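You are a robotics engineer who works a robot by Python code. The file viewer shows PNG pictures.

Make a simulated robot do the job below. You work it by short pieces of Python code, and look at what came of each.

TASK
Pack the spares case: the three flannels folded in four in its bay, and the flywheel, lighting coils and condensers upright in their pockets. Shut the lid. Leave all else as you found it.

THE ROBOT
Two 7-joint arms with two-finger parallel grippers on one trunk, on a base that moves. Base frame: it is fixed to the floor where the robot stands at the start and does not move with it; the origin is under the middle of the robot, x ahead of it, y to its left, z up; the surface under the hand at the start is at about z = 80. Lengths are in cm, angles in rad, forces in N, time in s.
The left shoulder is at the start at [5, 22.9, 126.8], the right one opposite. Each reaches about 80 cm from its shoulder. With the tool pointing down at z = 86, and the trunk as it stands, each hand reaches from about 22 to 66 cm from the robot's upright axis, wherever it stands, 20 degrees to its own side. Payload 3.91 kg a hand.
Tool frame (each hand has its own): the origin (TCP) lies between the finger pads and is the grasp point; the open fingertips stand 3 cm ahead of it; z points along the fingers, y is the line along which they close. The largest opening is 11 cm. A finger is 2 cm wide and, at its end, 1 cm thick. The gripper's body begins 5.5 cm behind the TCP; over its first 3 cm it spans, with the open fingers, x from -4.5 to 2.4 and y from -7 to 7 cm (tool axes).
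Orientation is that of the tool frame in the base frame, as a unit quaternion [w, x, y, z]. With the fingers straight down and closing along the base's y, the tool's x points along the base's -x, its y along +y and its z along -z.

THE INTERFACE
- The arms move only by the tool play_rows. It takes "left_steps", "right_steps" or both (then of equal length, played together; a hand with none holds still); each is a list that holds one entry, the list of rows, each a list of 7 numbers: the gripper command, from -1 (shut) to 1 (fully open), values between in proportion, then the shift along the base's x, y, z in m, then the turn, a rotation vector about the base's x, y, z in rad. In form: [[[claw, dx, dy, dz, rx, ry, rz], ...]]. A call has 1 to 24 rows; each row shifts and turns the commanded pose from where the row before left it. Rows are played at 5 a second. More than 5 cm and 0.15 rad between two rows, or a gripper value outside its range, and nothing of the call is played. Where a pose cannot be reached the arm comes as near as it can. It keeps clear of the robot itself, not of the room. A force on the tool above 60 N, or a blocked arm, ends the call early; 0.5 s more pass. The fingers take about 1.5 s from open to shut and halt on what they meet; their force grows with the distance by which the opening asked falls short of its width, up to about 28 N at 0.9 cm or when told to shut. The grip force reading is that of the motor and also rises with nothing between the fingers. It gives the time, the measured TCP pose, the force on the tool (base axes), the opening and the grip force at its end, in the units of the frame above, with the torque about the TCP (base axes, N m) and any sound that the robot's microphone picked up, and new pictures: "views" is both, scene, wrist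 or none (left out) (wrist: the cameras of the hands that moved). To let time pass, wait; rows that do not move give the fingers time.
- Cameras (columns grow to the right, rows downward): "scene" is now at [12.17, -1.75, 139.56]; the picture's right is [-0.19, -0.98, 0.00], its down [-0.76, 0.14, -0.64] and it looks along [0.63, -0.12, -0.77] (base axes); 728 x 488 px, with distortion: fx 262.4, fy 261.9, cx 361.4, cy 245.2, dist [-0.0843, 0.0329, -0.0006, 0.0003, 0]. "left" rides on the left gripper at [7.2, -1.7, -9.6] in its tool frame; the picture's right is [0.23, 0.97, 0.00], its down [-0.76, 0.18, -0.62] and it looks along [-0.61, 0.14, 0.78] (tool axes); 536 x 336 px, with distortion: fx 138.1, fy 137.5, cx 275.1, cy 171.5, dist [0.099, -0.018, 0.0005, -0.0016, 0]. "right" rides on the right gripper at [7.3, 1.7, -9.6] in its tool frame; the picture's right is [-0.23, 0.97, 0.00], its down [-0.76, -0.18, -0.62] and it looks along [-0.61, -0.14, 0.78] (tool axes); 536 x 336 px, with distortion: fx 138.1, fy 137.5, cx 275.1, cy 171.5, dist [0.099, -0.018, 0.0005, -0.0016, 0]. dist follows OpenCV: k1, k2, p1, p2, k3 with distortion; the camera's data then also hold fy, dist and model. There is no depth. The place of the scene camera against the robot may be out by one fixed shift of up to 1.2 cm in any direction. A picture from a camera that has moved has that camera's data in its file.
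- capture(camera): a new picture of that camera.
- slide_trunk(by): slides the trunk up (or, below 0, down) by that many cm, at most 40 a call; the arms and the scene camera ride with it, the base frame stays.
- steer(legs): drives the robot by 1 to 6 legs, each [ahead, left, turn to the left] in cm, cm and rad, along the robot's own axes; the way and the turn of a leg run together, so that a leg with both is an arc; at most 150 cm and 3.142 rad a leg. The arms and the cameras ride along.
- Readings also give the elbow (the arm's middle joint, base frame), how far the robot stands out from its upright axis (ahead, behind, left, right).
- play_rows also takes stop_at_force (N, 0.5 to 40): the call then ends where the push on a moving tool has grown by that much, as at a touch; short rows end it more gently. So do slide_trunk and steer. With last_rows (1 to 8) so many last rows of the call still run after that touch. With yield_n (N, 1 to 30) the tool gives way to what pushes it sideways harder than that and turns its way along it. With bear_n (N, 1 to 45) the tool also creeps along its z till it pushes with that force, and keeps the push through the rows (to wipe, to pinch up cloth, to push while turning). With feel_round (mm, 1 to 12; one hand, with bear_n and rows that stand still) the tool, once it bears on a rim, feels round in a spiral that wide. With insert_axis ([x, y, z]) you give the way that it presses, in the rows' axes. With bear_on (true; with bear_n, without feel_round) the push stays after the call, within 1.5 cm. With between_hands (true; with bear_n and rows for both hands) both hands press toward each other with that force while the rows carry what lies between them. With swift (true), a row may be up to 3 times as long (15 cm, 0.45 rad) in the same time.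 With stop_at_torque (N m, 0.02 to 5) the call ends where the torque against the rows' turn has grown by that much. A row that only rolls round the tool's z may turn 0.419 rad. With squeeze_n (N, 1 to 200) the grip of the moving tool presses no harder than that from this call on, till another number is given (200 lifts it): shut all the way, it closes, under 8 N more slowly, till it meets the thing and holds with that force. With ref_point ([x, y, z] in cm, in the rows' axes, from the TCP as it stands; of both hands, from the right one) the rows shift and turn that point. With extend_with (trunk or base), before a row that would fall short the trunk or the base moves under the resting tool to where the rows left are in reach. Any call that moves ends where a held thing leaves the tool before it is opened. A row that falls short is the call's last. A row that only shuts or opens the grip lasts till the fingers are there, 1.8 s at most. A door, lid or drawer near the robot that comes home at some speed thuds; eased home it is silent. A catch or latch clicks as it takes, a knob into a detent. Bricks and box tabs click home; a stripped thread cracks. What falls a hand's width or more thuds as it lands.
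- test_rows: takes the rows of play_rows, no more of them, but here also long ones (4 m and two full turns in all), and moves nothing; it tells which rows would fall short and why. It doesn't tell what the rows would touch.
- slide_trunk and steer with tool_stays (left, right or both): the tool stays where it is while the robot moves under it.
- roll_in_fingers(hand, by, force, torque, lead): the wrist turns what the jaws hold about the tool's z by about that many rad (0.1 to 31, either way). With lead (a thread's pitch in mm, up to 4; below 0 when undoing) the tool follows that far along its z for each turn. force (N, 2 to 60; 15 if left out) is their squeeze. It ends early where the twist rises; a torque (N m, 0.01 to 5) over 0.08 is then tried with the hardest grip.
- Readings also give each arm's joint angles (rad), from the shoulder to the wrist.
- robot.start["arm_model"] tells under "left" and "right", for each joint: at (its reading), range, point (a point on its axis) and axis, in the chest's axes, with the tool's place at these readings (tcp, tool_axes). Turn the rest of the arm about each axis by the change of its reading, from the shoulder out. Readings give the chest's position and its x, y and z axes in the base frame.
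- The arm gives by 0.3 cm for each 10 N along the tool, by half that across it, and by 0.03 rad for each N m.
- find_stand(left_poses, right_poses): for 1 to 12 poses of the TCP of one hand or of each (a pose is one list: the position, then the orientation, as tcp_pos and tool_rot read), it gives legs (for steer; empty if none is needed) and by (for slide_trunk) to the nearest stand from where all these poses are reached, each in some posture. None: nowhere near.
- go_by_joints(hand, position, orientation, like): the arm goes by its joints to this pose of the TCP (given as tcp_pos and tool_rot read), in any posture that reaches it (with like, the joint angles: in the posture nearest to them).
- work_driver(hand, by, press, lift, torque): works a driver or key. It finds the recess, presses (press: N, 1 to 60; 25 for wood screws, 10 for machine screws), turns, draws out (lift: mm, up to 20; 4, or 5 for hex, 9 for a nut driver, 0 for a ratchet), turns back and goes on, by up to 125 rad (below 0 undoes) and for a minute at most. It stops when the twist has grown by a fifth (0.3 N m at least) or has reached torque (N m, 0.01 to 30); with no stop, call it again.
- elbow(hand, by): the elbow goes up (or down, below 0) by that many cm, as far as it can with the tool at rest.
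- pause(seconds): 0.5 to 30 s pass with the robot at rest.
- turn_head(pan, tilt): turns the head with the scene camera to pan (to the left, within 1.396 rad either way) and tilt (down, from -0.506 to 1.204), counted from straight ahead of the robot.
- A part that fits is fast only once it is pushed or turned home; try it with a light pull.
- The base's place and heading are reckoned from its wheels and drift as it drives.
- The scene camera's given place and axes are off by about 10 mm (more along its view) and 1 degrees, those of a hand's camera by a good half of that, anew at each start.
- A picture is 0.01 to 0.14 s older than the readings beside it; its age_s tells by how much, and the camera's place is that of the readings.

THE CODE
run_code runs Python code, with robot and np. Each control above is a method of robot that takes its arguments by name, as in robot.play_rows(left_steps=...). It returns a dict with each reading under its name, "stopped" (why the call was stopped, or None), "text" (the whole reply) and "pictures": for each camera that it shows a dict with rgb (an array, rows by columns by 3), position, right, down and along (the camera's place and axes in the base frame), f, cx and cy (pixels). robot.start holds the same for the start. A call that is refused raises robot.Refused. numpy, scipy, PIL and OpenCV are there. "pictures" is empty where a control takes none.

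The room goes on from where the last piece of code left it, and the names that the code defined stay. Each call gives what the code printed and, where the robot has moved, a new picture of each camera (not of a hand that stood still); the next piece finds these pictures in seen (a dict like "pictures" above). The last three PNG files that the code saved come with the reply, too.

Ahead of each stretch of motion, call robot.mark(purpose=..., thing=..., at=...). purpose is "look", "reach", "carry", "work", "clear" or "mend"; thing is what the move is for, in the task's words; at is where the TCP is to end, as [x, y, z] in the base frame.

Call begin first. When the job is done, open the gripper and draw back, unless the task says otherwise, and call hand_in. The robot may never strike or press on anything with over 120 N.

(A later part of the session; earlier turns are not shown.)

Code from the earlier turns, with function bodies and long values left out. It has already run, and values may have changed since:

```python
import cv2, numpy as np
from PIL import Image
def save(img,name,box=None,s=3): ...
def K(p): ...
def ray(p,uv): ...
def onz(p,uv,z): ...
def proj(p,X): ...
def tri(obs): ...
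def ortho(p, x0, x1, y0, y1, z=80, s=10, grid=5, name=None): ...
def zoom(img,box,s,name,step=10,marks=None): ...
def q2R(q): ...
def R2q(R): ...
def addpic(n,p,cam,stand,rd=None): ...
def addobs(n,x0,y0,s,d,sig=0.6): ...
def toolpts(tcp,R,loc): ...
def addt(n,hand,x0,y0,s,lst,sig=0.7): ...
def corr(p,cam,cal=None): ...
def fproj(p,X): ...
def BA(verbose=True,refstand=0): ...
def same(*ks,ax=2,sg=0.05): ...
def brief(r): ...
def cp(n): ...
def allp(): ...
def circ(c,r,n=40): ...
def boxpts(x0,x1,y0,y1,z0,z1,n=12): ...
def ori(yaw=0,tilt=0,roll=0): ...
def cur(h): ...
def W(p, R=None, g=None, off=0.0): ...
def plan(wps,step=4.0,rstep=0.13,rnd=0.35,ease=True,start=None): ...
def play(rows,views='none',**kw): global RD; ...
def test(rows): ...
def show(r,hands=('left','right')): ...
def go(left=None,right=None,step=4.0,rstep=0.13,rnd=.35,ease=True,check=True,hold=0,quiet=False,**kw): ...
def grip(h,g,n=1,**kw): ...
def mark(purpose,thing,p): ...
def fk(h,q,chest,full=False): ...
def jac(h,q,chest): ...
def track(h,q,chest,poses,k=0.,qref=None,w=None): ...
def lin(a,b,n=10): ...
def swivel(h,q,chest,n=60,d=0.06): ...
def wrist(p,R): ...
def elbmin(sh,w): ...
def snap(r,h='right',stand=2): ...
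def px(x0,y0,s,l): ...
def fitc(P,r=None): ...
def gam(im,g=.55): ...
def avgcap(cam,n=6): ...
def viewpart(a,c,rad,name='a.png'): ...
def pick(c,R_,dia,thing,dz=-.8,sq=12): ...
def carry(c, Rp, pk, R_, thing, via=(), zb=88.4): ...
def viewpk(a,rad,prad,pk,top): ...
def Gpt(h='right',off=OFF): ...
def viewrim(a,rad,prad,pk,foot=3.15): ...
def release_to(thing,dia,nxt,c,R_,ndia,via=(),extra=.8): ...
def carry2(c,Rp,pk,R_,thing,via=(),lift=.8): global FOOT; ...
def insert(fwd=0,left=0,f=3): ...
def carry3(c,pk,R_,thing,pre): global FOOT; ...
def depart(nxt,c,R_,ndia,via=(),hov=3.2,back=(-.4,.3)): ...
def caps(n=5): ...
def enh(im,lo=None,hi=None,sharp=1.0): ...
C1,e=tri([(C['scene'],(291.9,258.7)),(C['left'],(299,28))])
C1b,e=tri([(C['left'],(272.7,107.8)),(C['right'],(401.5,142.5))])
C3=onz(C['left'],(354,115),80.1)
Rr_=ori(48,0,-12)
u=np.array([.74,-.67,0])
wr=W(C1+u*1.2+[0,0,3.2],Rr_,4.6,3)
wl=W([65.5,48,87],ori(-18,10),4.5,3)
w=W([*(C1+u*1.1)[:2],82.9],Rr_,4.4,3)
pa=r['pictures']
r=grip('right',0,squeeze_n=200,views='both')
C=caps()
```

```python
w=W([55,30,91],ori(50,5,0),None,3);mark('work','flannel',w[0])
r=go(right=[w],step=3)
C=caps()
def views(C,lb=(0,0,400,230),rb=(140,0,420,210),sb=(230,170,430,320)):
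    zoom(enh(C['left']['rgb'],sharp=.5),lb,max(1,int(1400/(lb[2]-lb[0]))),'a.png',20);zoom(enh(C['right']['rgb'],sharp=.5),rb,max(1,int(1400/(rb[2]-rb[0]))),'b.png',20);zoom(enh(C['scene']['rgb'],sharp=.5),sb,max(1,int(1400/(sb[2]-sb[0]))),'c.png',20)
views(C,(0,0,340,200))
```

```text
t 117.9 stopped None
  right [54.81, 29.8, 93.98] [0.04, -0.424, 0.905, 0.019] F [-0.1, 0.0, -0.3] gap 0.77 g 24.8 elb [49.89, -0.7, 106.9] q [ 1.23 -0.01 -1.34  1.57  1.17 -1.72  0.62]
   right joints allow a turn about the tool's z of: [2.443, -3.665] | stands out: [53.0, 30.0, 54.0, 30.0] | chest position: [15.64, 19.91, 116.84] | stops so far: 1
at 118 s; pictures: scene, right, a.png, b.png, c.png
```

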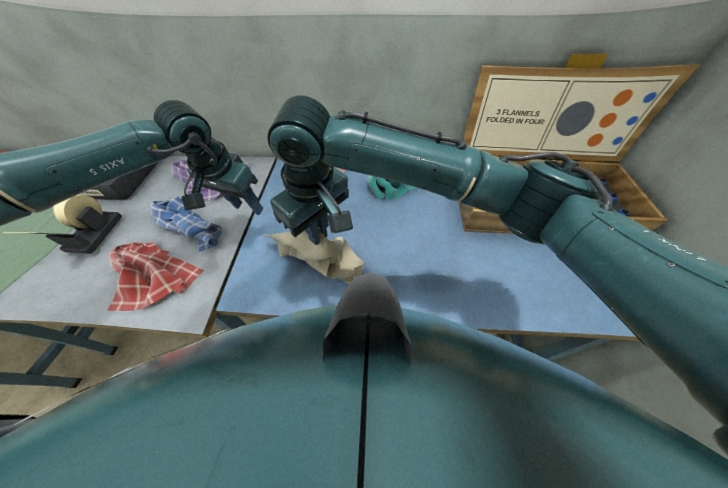

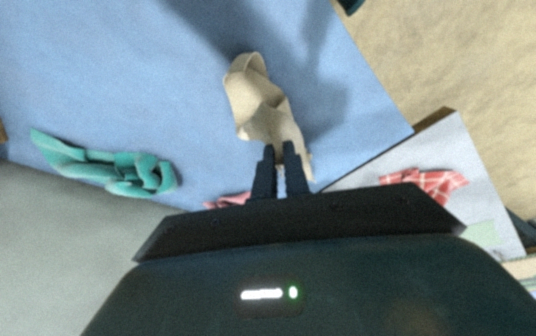

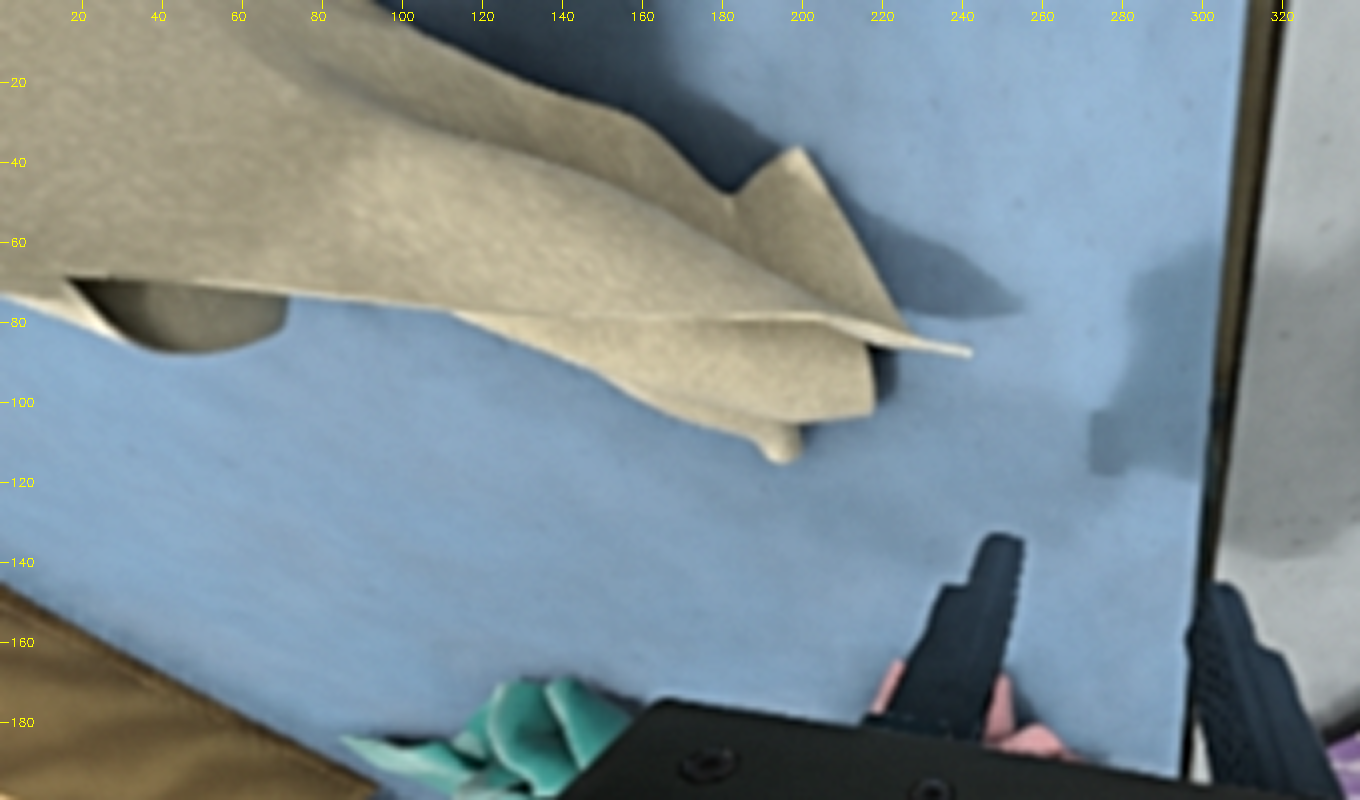

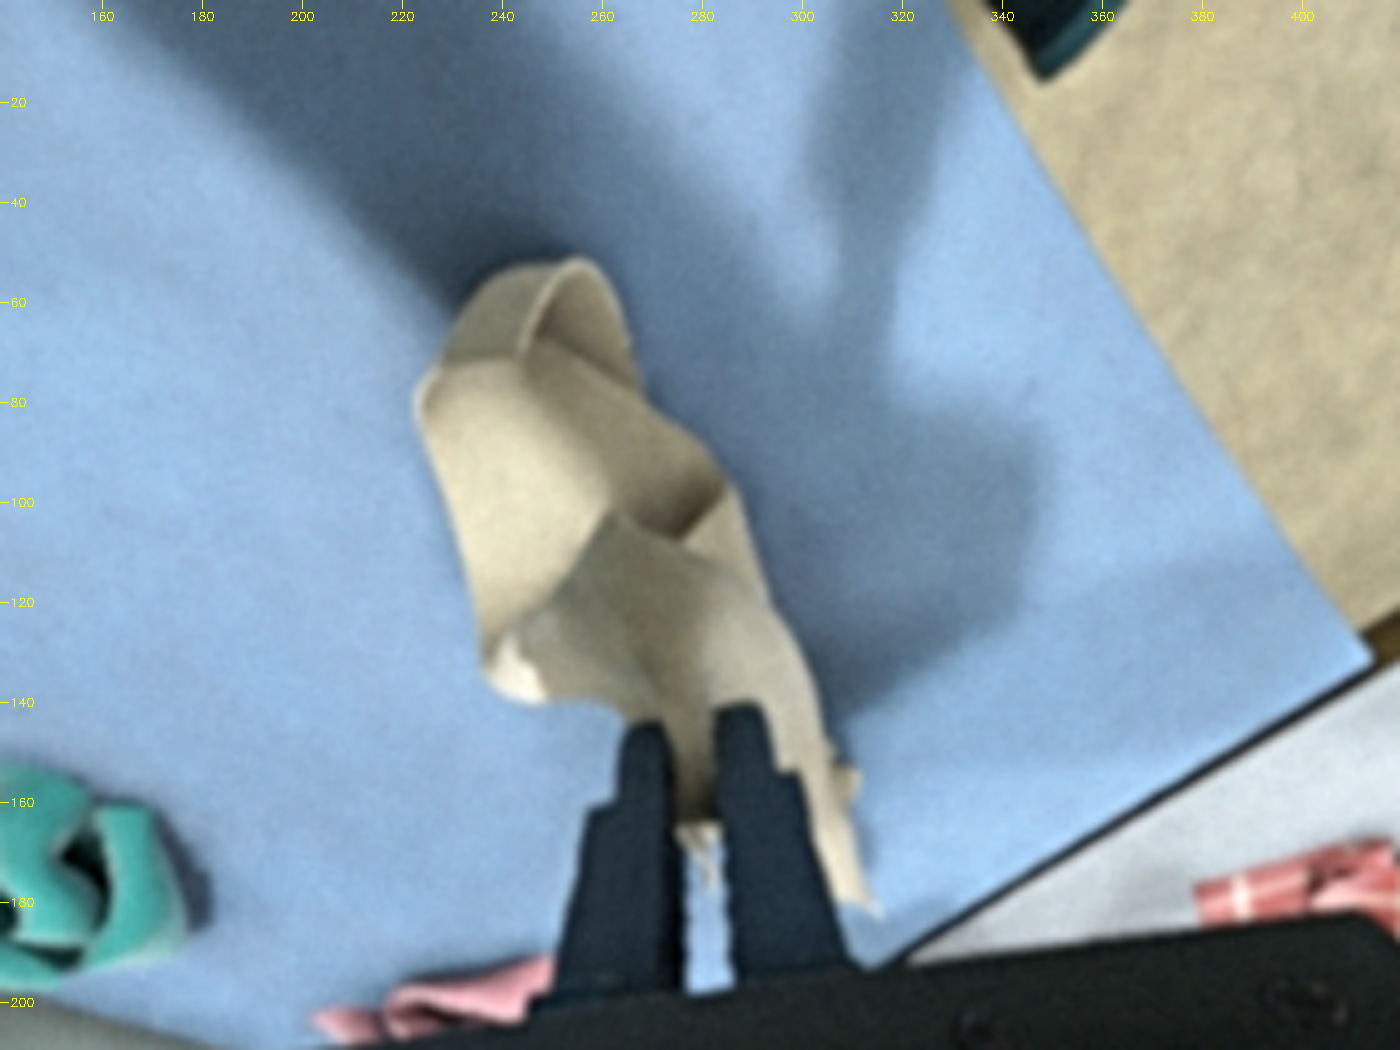

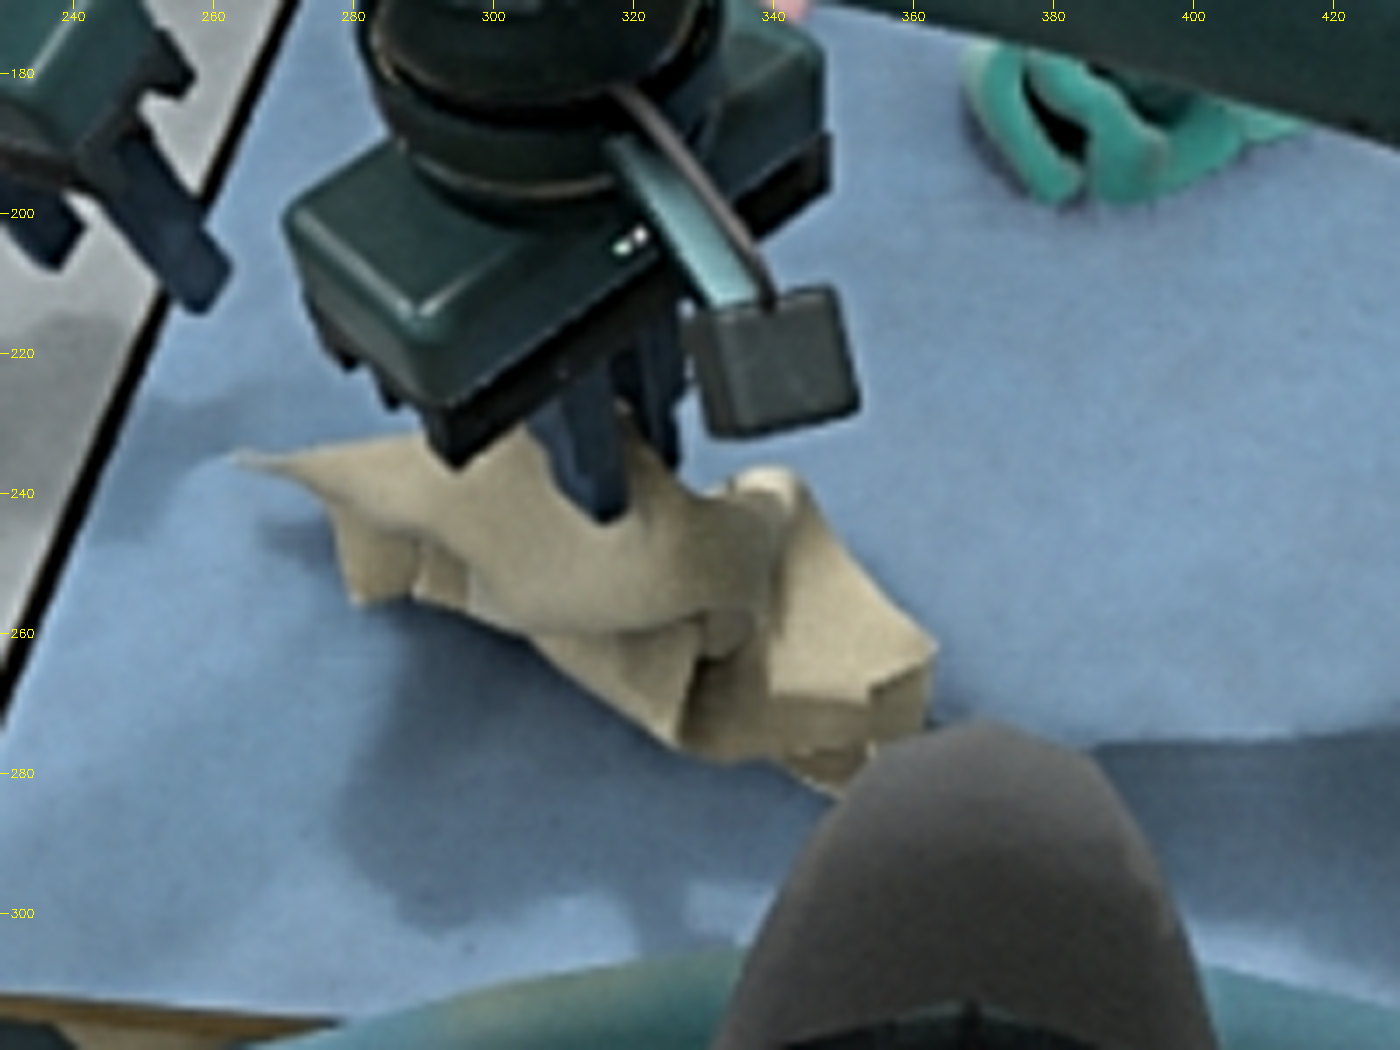

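```python
C3,e=tri([(C['left'],(242,87.5)),(C['scene'],(263.3,235)),(C['right'],(315.5,182))]);print(C3,e)
def epi(pa,uv,pb,zs):
    X=np.array([onz(pa,uv,z) for z in zs]);return X,fproj(pb,X)
for uv in[(205,79),(226,83),(199,37),(112,78),(217,102)]:
    X,U=epi(C['left'],uv,C['scene'],[80,82,84,86,88]);print(uv);print(np.round(np.hstack([X,U,fproj(C['right'],X)]),1))
```

```text
[61.055 44.689 83.055] [0.01878219265580108, 0.07748254117796964, 0.07512297106006666]
(205, 79)
[[ 61.   39.8  80.  287.6 244.1 296.5 162.2]
 [ 60.5  40.8  82.  280.5 240.6 303.1 169.2]
 [ 60.   41.8  84.  273.  237.  310.4 176.8]
 [ 59.5  42.8  86.  265.  233.1 318.5 185.4]
 [ 58.9  43.9  88.  256.5 229.  327.6 194.9]]
(226, 83)
[[ 61.5  42.1  80.  278.6 242.1 302.6 168.2]
 [ 60.9  42.8  82.  272.3 238.8 308.6 174.6]
 [ 60.3  43.6  84.  265.6 235.4 315.3 181.6]
 [ 59.8  44.4  86.  258.5 231.7 322.7 189.5]
 [ 59.2  45.2  88.  250.9 227.8 331.2 198.4]]
(199, 37)
[[ 57.8  40.9  80.  279.7 255.5 311.6 154.9]
 [ 57.6  41.8  82.  273.1 251.1 317.5 162.7]
 [ 57.4  42.7  84.  266.1 246.4 324.  171.2]
 [ 57.3  43.6  86.  258.7 241.4 331.2 180.6]
 [ 57.1  44.5  88.  250.9 236.1 339.3 191. ]]
(112, 78)
[[ 60.6  29.2  80.  332.5 246.9 254.6 133.4]
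 [ 60.1  31.3  82.  321.7 243.2 265.6 144. ]
 [ 59.7  33.5  84.  310.1 239.3 277.3 155.1]
 [ 59.2  35.7  86.  297.9 235.1 289.8 167. ]
 [ 58.7  37.8  88.  284.9 230.6 303.3 179.8]]
(217, 102)
[[ 63.5  40.1  80.  288.6 235.6 289.9 169.6]
 [ 62.7  41.1  82.  281.6 232.9 296.6 175.8]
 [ 61.9  42.1  84.  274.1 230.  304.  182.7]
 [ 61.1  43.   86.  266.2 226.9 312.4 190.4]
 [ 60.4  44.   88.  257.7 223.7 321.8 199.1]]
at 118 s; pictures: none, as the robot has not moved
```

```python
Rl=ori(66,-5);g=np.array([60.35,43.1,82.2])
w=W(g,Rl,3.0,3);mark('reach','flannel',w[0])
r=go(left=[W(g+[.6,1.2,4.6],Rl,3.4,3),w],step=[4,2],rstep=.145)
C=caps();t,R=cur('left')
zoom(enh(C['left']['rgb'],sharp=.5),(200,70,360,200),8,'a.png',10,fproj(C['left'],[C3]));zoom(enh(C['scene']['rgb'],sharp=.5),(230,190,340,280),10,'b.png',10);
```

```text
t 121.4 stopped None
  left [60.45, 43.3, 85.15] [-0.039, -0.542, 0.839, -0.022] F [0.2, 0.0, 0.9] gap 3.08 g 0.0 elb [39.7, 65.5, 107.62] q [ 1.09  0.88 -1.34  1.73 -1.8   1.44 -1.17]
   left joints allow a turn about the tool's z of: [1.745, -4.189] | stands out: [51.0, 30.0, 52.0, 30.0] | chest position: [15.65, 19.9, 116.84] | stops so far: 1
at 121 s; pictures: scene, left, a.png, b.png
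```

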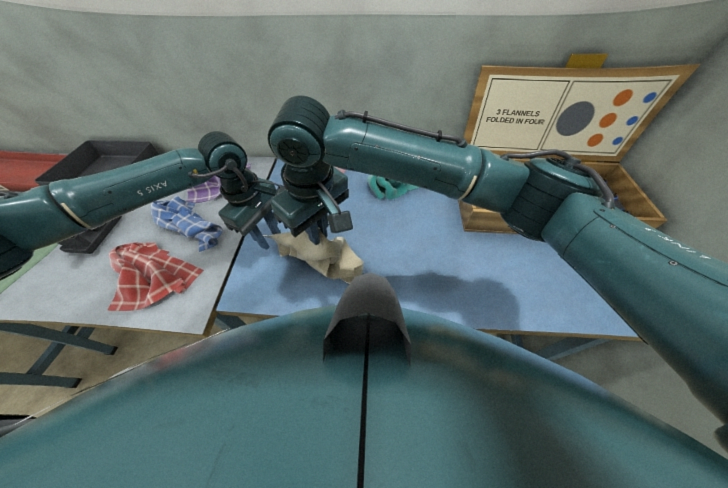

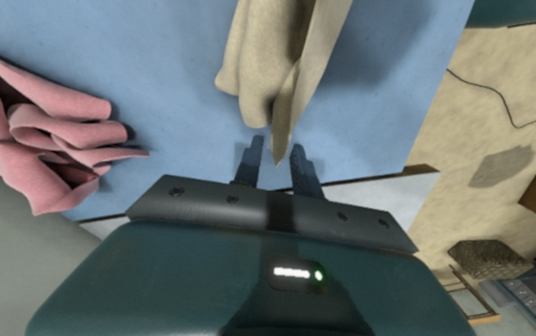

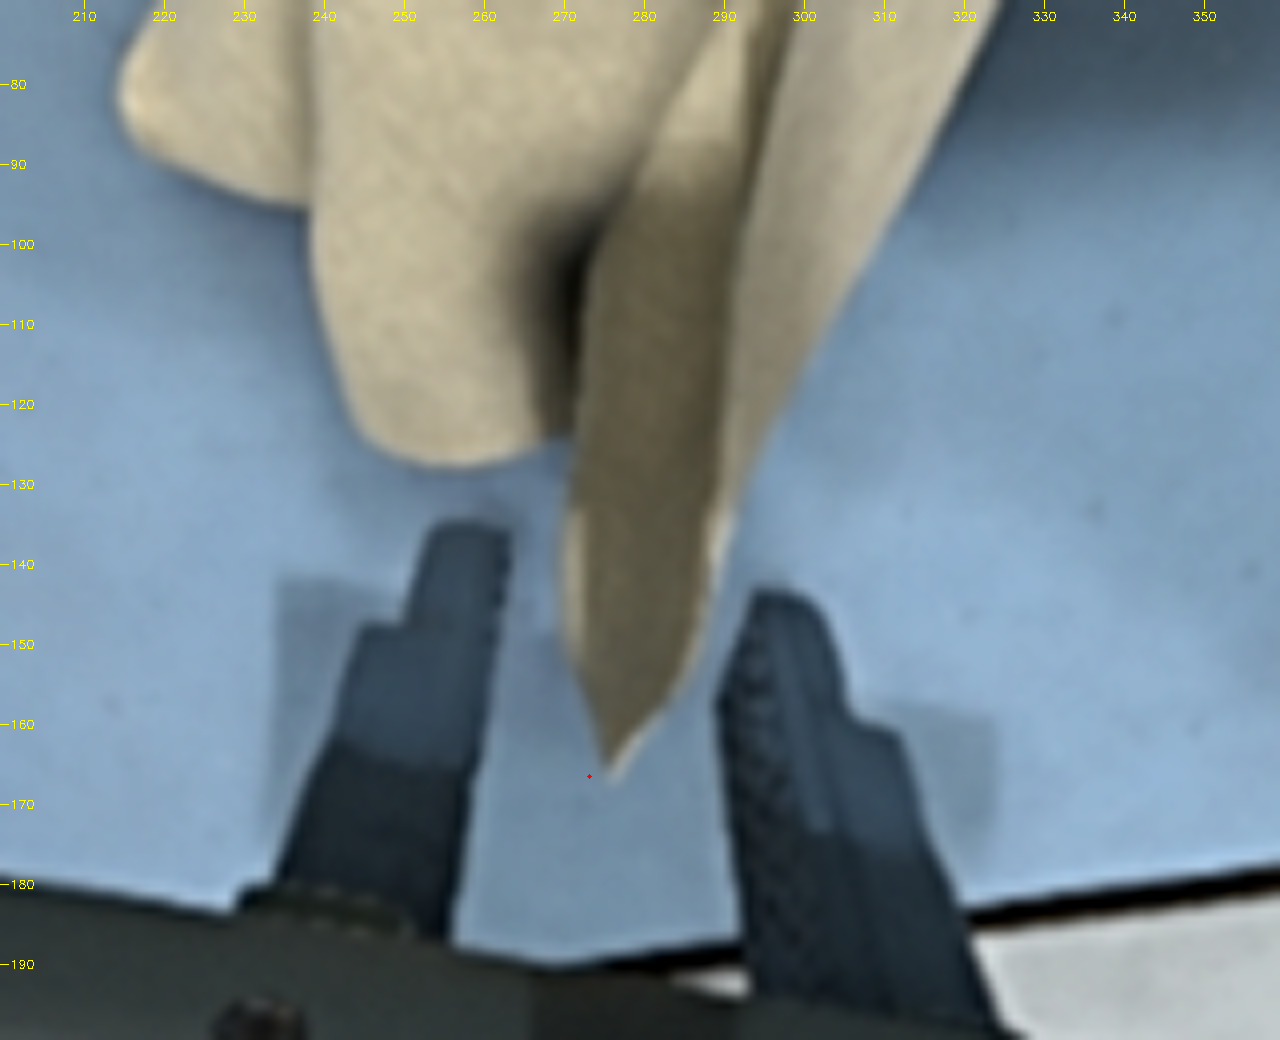

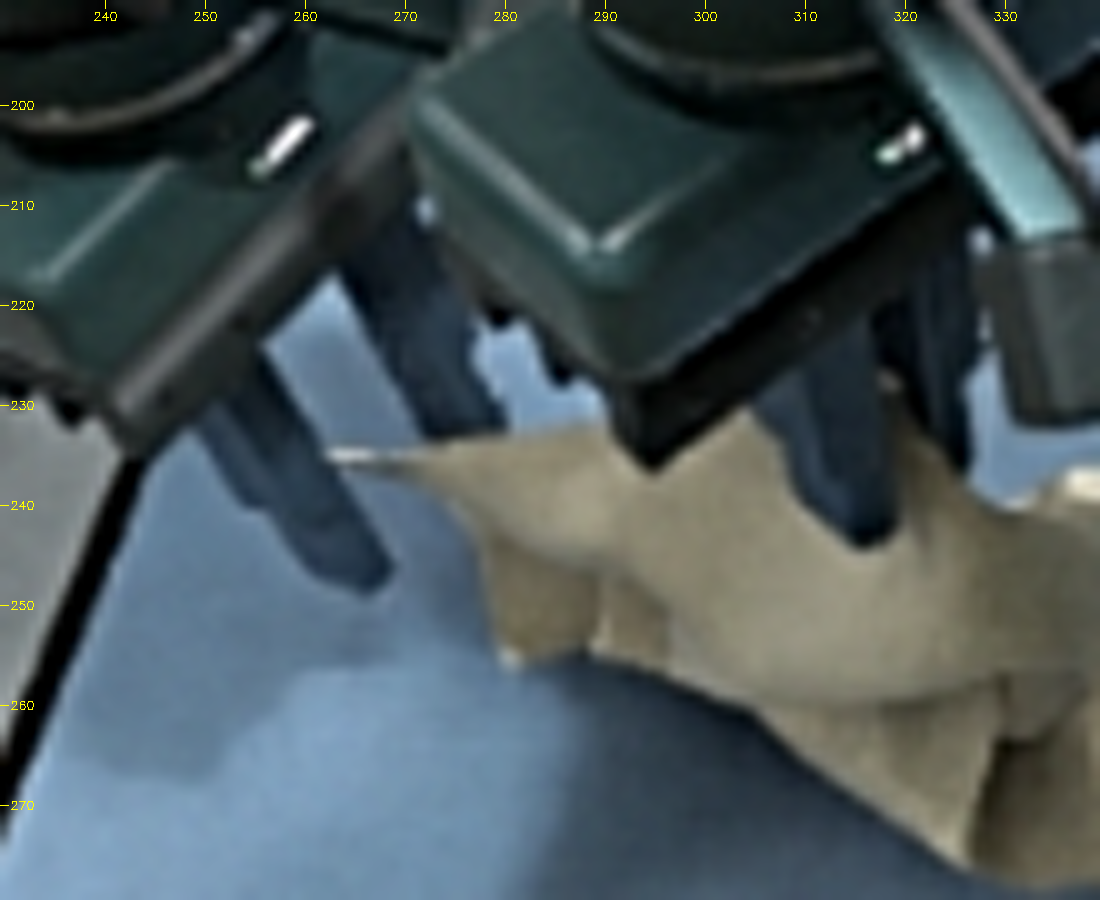

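```python
r=grip('left',0)
assert r['left_finger_gap']>0.05
r=grip('right',0,squeeze_n=1.5)
mark('work','flannel',[60,45,99])
r=go(left=[W([60,45,96],ori(70,0),None,3)],right=[W([58,24,96],ori(55,5),None,3)],step=2.0,views='none')
C=caps();views(C,(100,0,450,200),(140,0,460,210),(230,130,430,320))
```

```text
t 122.4 stopped None
  left [60.44, 43.3, 85.15] [-0.039, -0.542, 0.839, -0.022] F [0.0, 0.0, 0.9] gap 0.2 g 27.5 elb [39.7, 65.5, 107.62] q [ 1.09  0.88 -1.34  1.73 -1.8   1.44 -1.17]
   left joints allow a turn about the tool's z of: [1.745, -4.189] | stands out: [51.0, 30.0, 52.0, 30.0] | chest position: [15.64, 19.9, 116.84] | stops so far: 1
t 123.3 stopped None
  right [54.81, 29.79, 93.97] [0.04, -0.423, 0.905, 0.019] F [0.0, -0.4, -0.1] gap 1.11 g 3.4 elb [50.0, -0.8, 107.19] q [ 1.24 -0.01 -1.35  1.57  1.18 -1.71  0.62]
   right joints allow a turn about the tool's z of: [2.443, -3.665] | stands out: [51.0, 30.0, 52.0, 30.0] | chest position: [15.64, 19.9, 116.84] | stops so far: 1
t 125.5 stopped stopped in row 9 (right hand): the held thing left the tool; the commanded pose is now the measured one
  left [59.97, 45.1, 99.03] [-0.001, -0.574, 0.819, -0.002] F [0.1, -0.2, 0.7] gap 0.2 g 27.8 elb [39.92, 66.9, 112.71] q [ 1.33  0.95 -1.22  1.87 -1.66  1.75 -1.03]
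  right [57.91, 23.81, 98.95] [0.04, -0.462, 0.886, 0.02] F [0.4, -0.6, 0.0] gap 0.0 g 14.6 elb [50.99, -6.19, 111.0] q [ 1.37  0.16 -1.31  1.65  1.34 -1.74  0.46]
   left joints allow a turn about the tool's z of: [1.92, -4.014] | right joints allow a turn about the tool's z of: [2.618, -3.491] | stands out: [50.0, 30.0, 54.0, 32.0] | chest position: [15.63, 19.88, 116.78] | stops so far: 1 | stopped in row 9 (right hand): the held thing left the tool; the commanded pose is now the measured one
at 126 s; pictures: scene, right, left, a.png, b.png, c.png
```

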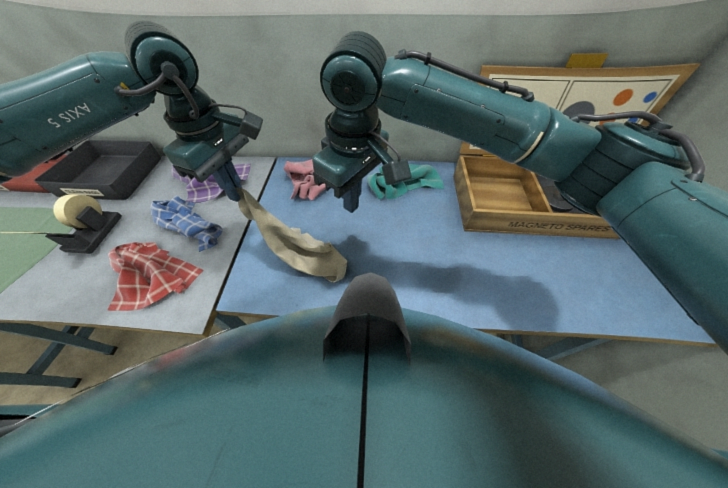

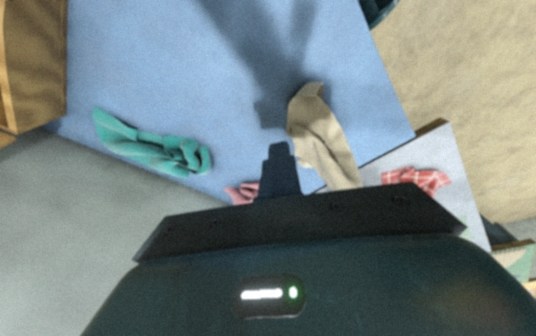

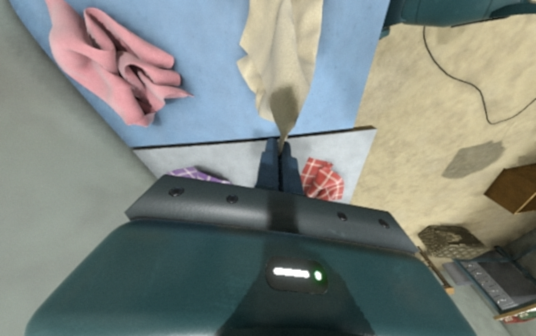

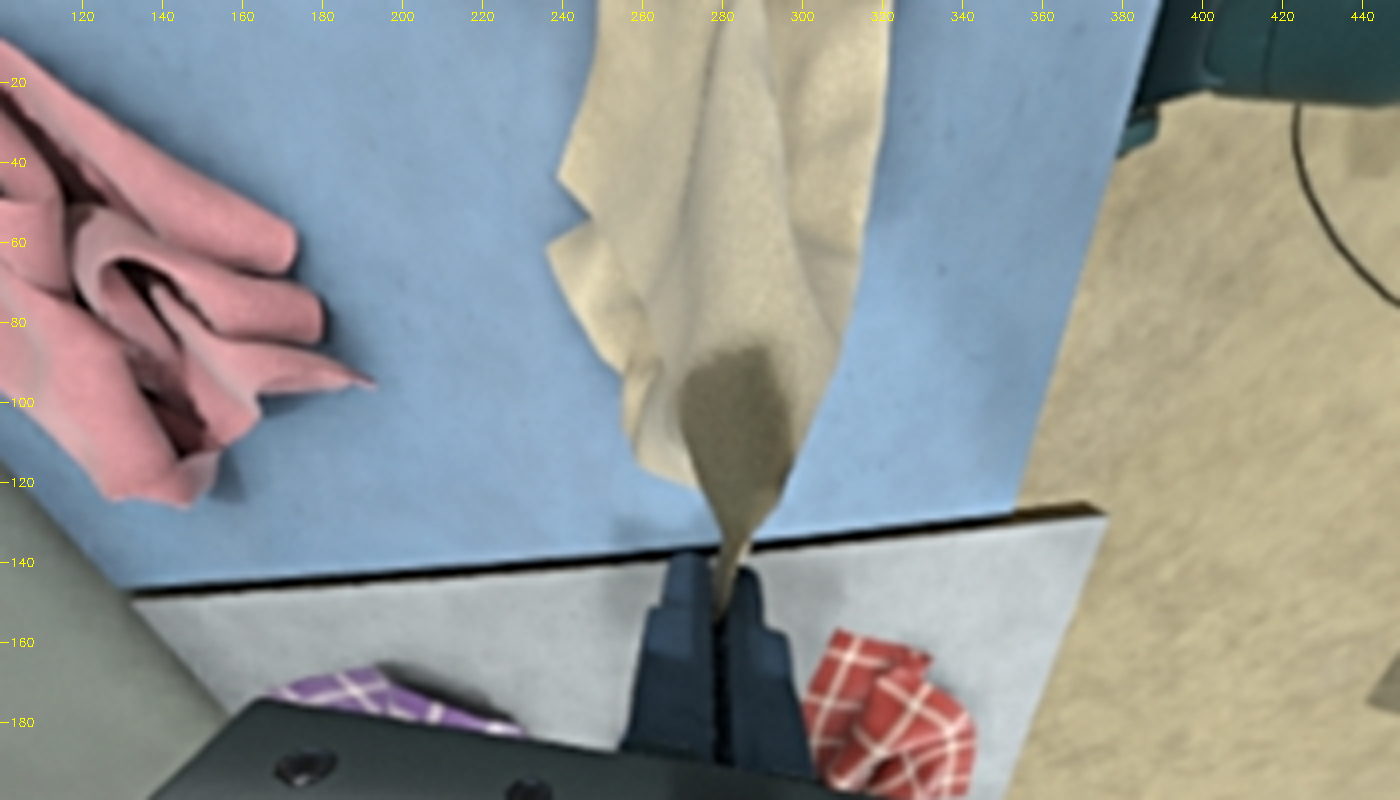

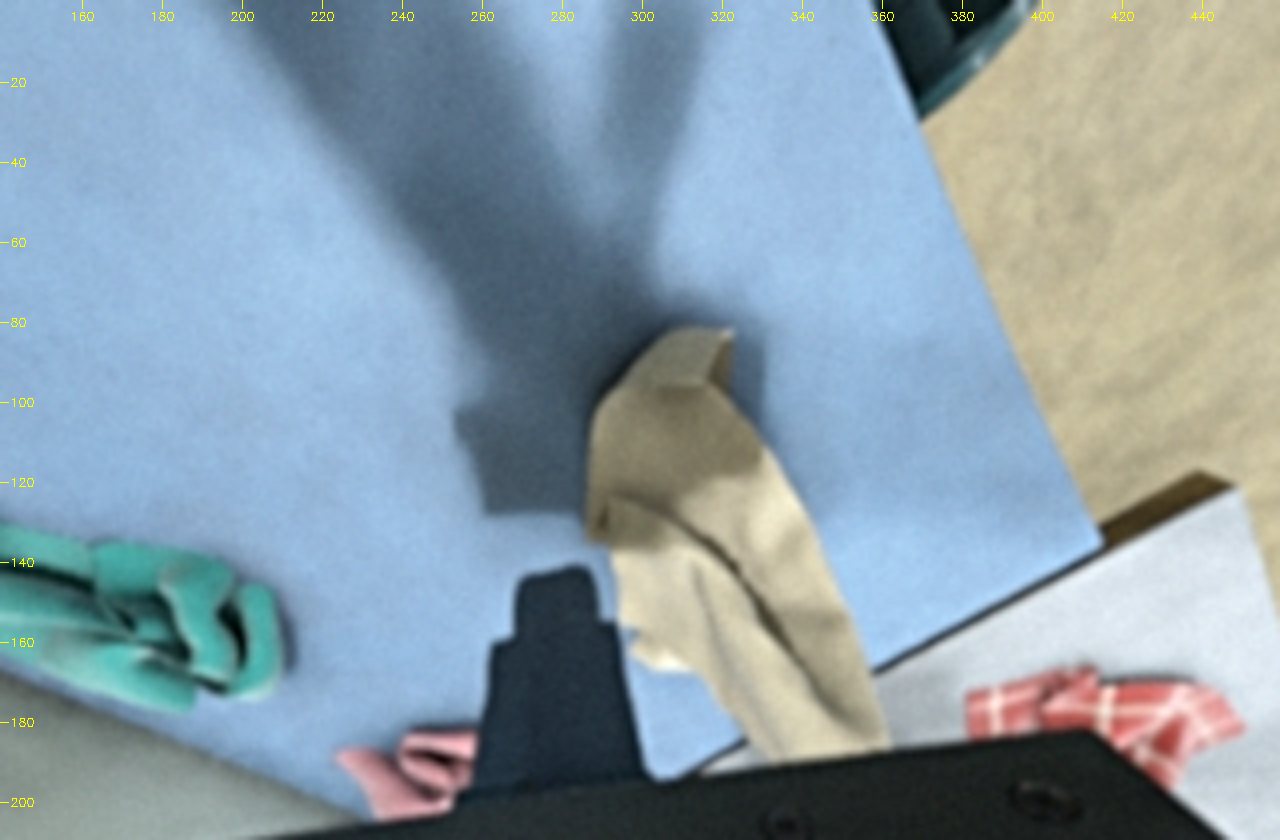

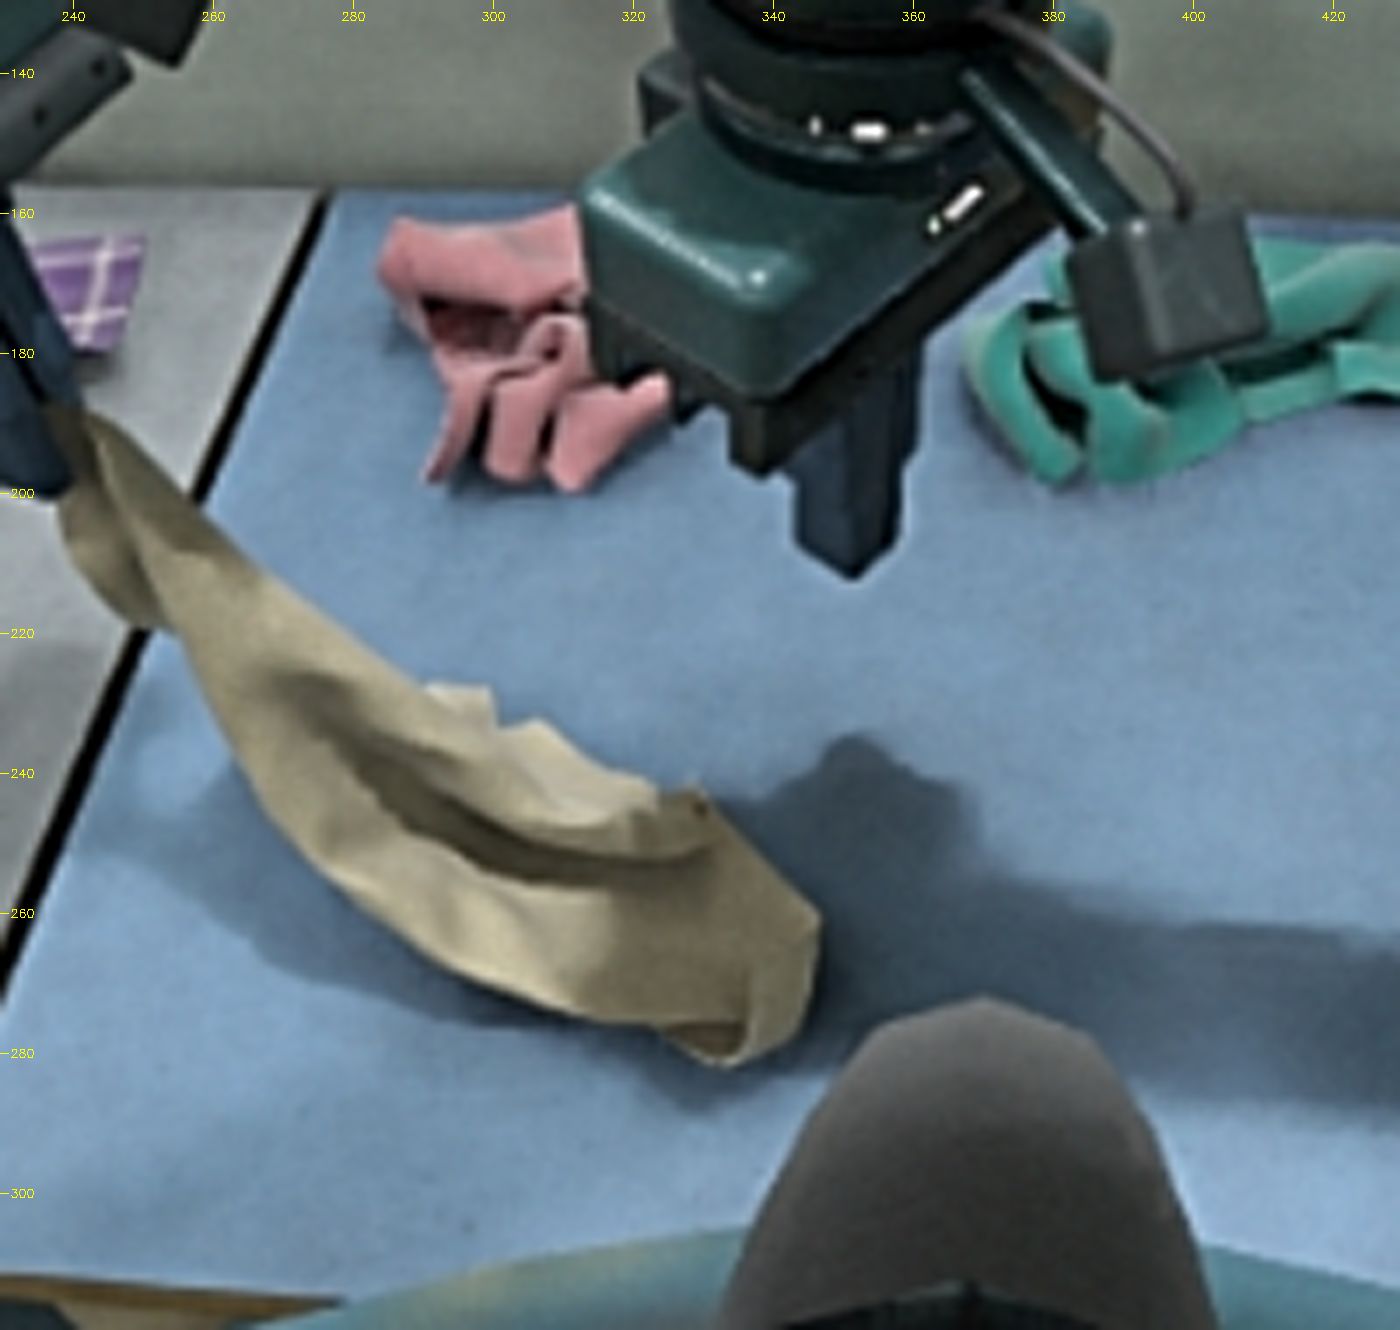

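```python
wl=W([58,33,115],ori(75,-20),None,3);wr=W([58,14,93],ori(75,35),4.0,3)
mark('work','flannel',wl[0])
r=go(left=[wl],right=[wr],step=3.0,hold=2)
C=caps();views(C,(140,0,420,200),(140,0,460,210),(200,40,460,320))
```

```text
t 128.1 stopped None
  left [58.23, 33.94, 117.87] [-0.138, -0.599, 0.781, -0.104] F [0.1, -0.1, 0.5] gap 0.2 g 28.2 elb [44.98, 61.68, 120.91] q [ 1.7   0.71 -1.14  1.68 -1.14  1.82 -0.7 ]
  right [57.52, 12.3, 95.46] [0.239, -0.579, 0.758, 0.182] F [-0.9, -1.5, -1.1] gap 3.85 g 0.1 elb [40.51, -24.1, 105.72] q [ 1.02  0.8  -1.12  2.06  1.36 -1.17 -0.18]
   left joints allow a turn about the tool's z of: [2.269, -4.363] | right joints allow a turn about the tool's z of: [3.491, -2.793] | stands out: [49.0, 30.0, 49.0, 51.0] | chest position: [15.64, 19.86, 116.8] | stops so far: 1
at 130 s; pictures: scene, right, left, a.png, b.png, c.png
```

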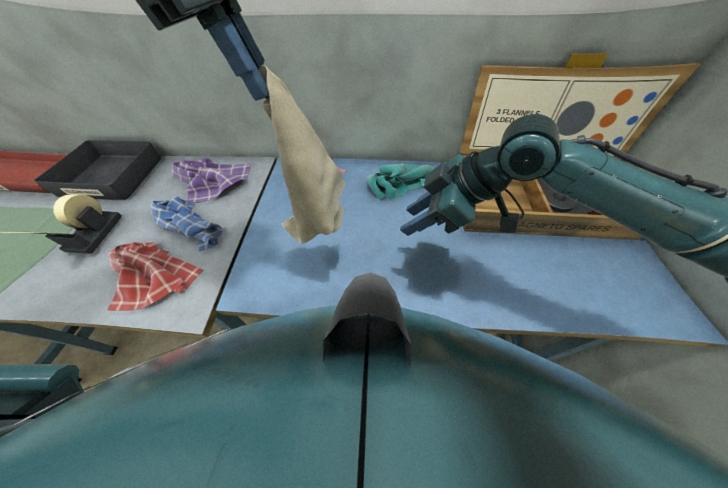

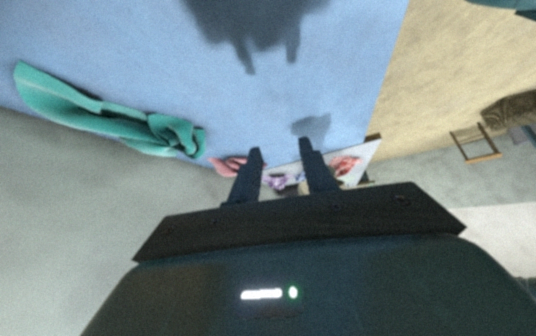

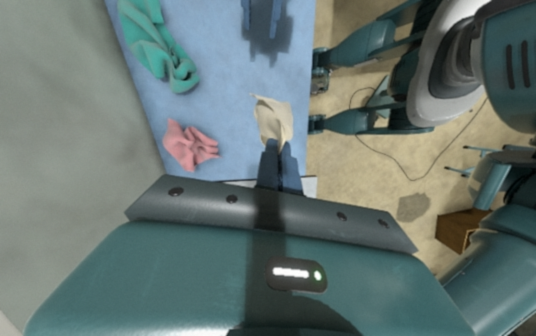

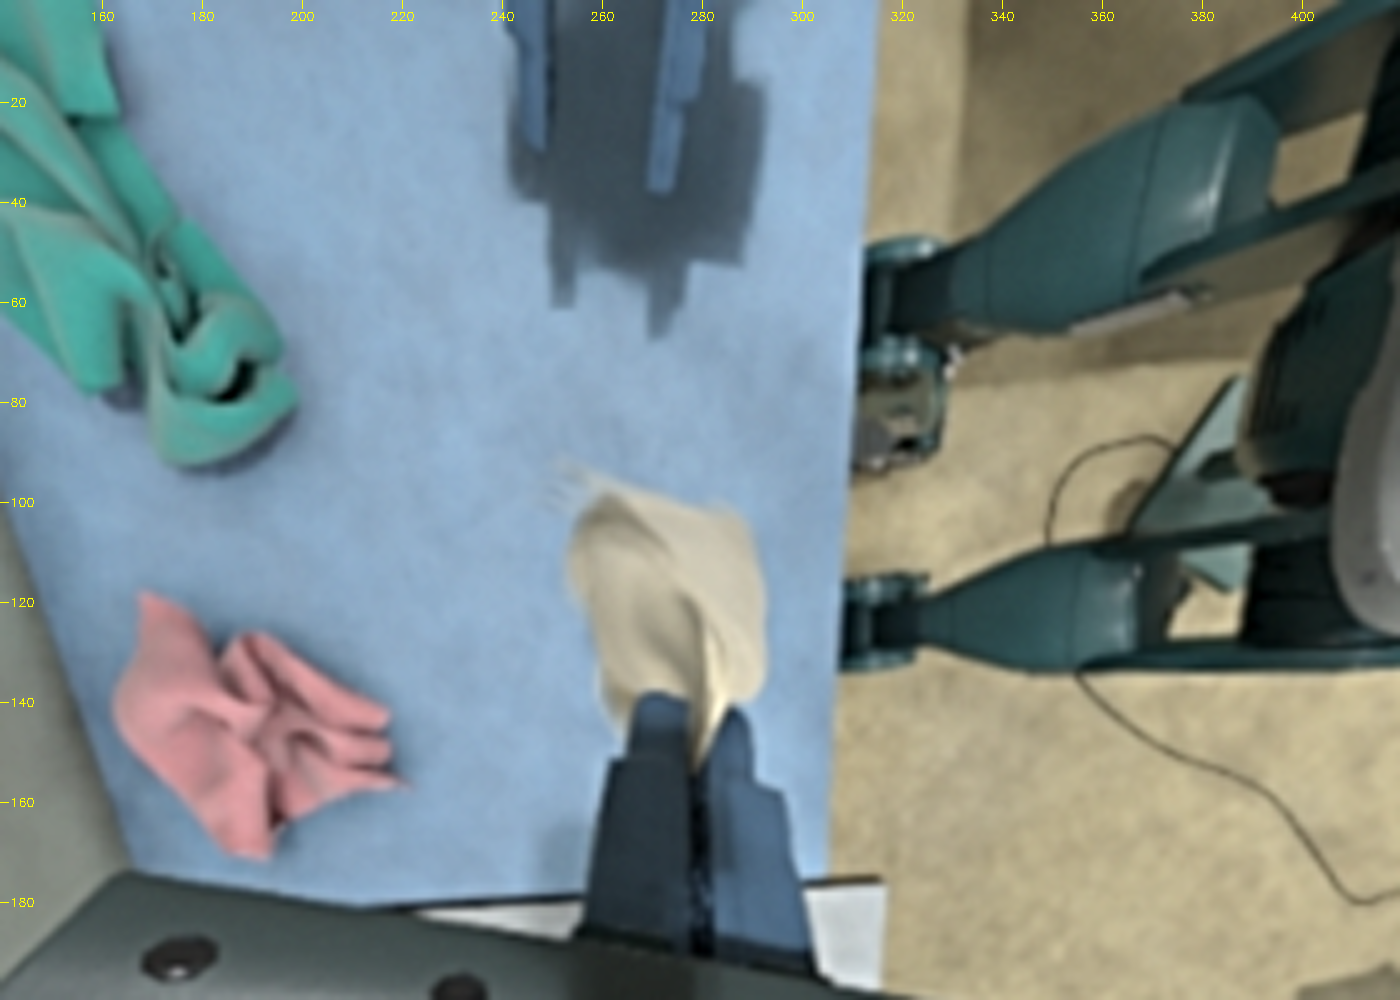

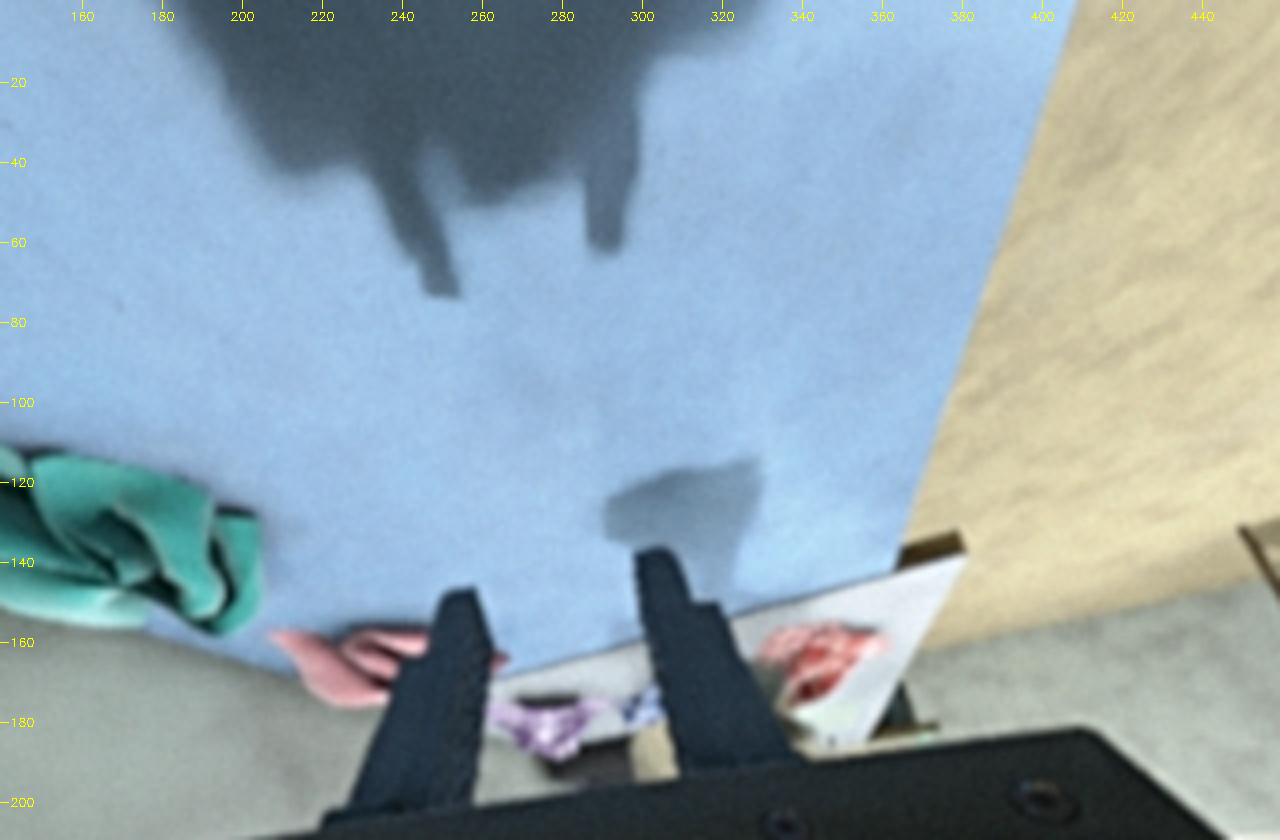

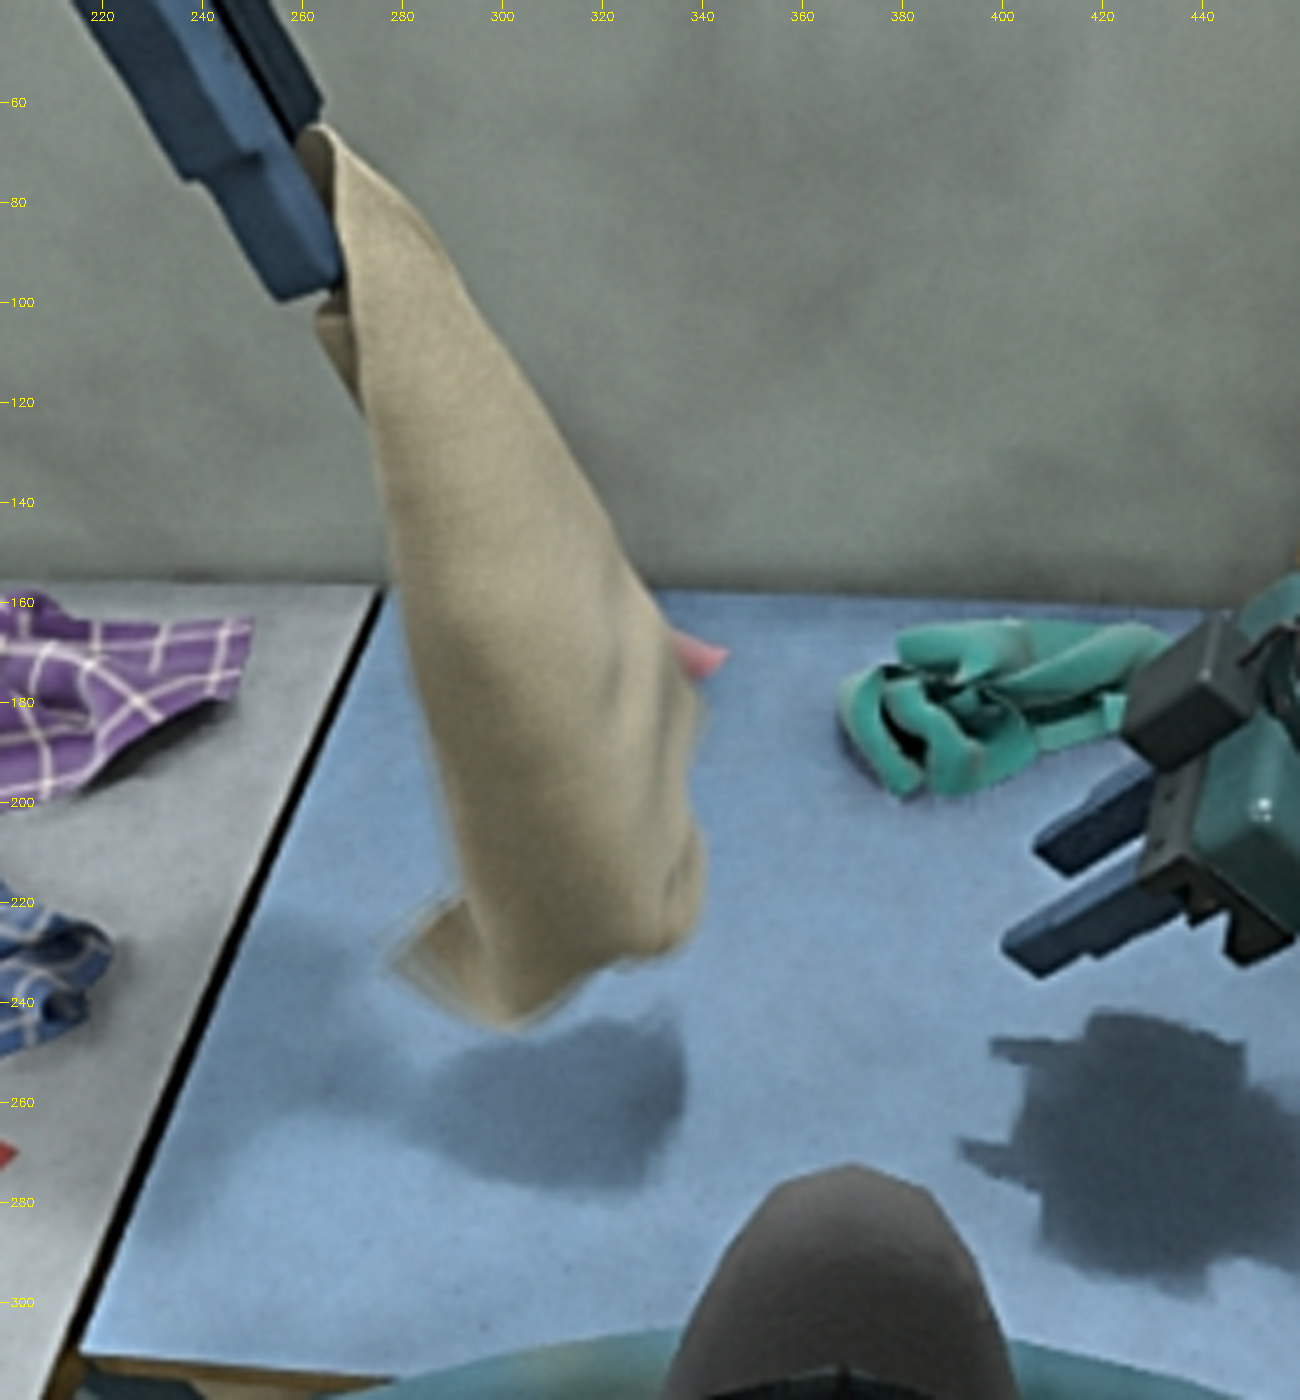

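```python
C=caps(3);views(C,(230,70,320,170),(240,140,340,210),(240,130,380,290))
```

```text
at 132 s; pictures: a.png, b.png, c.png
```

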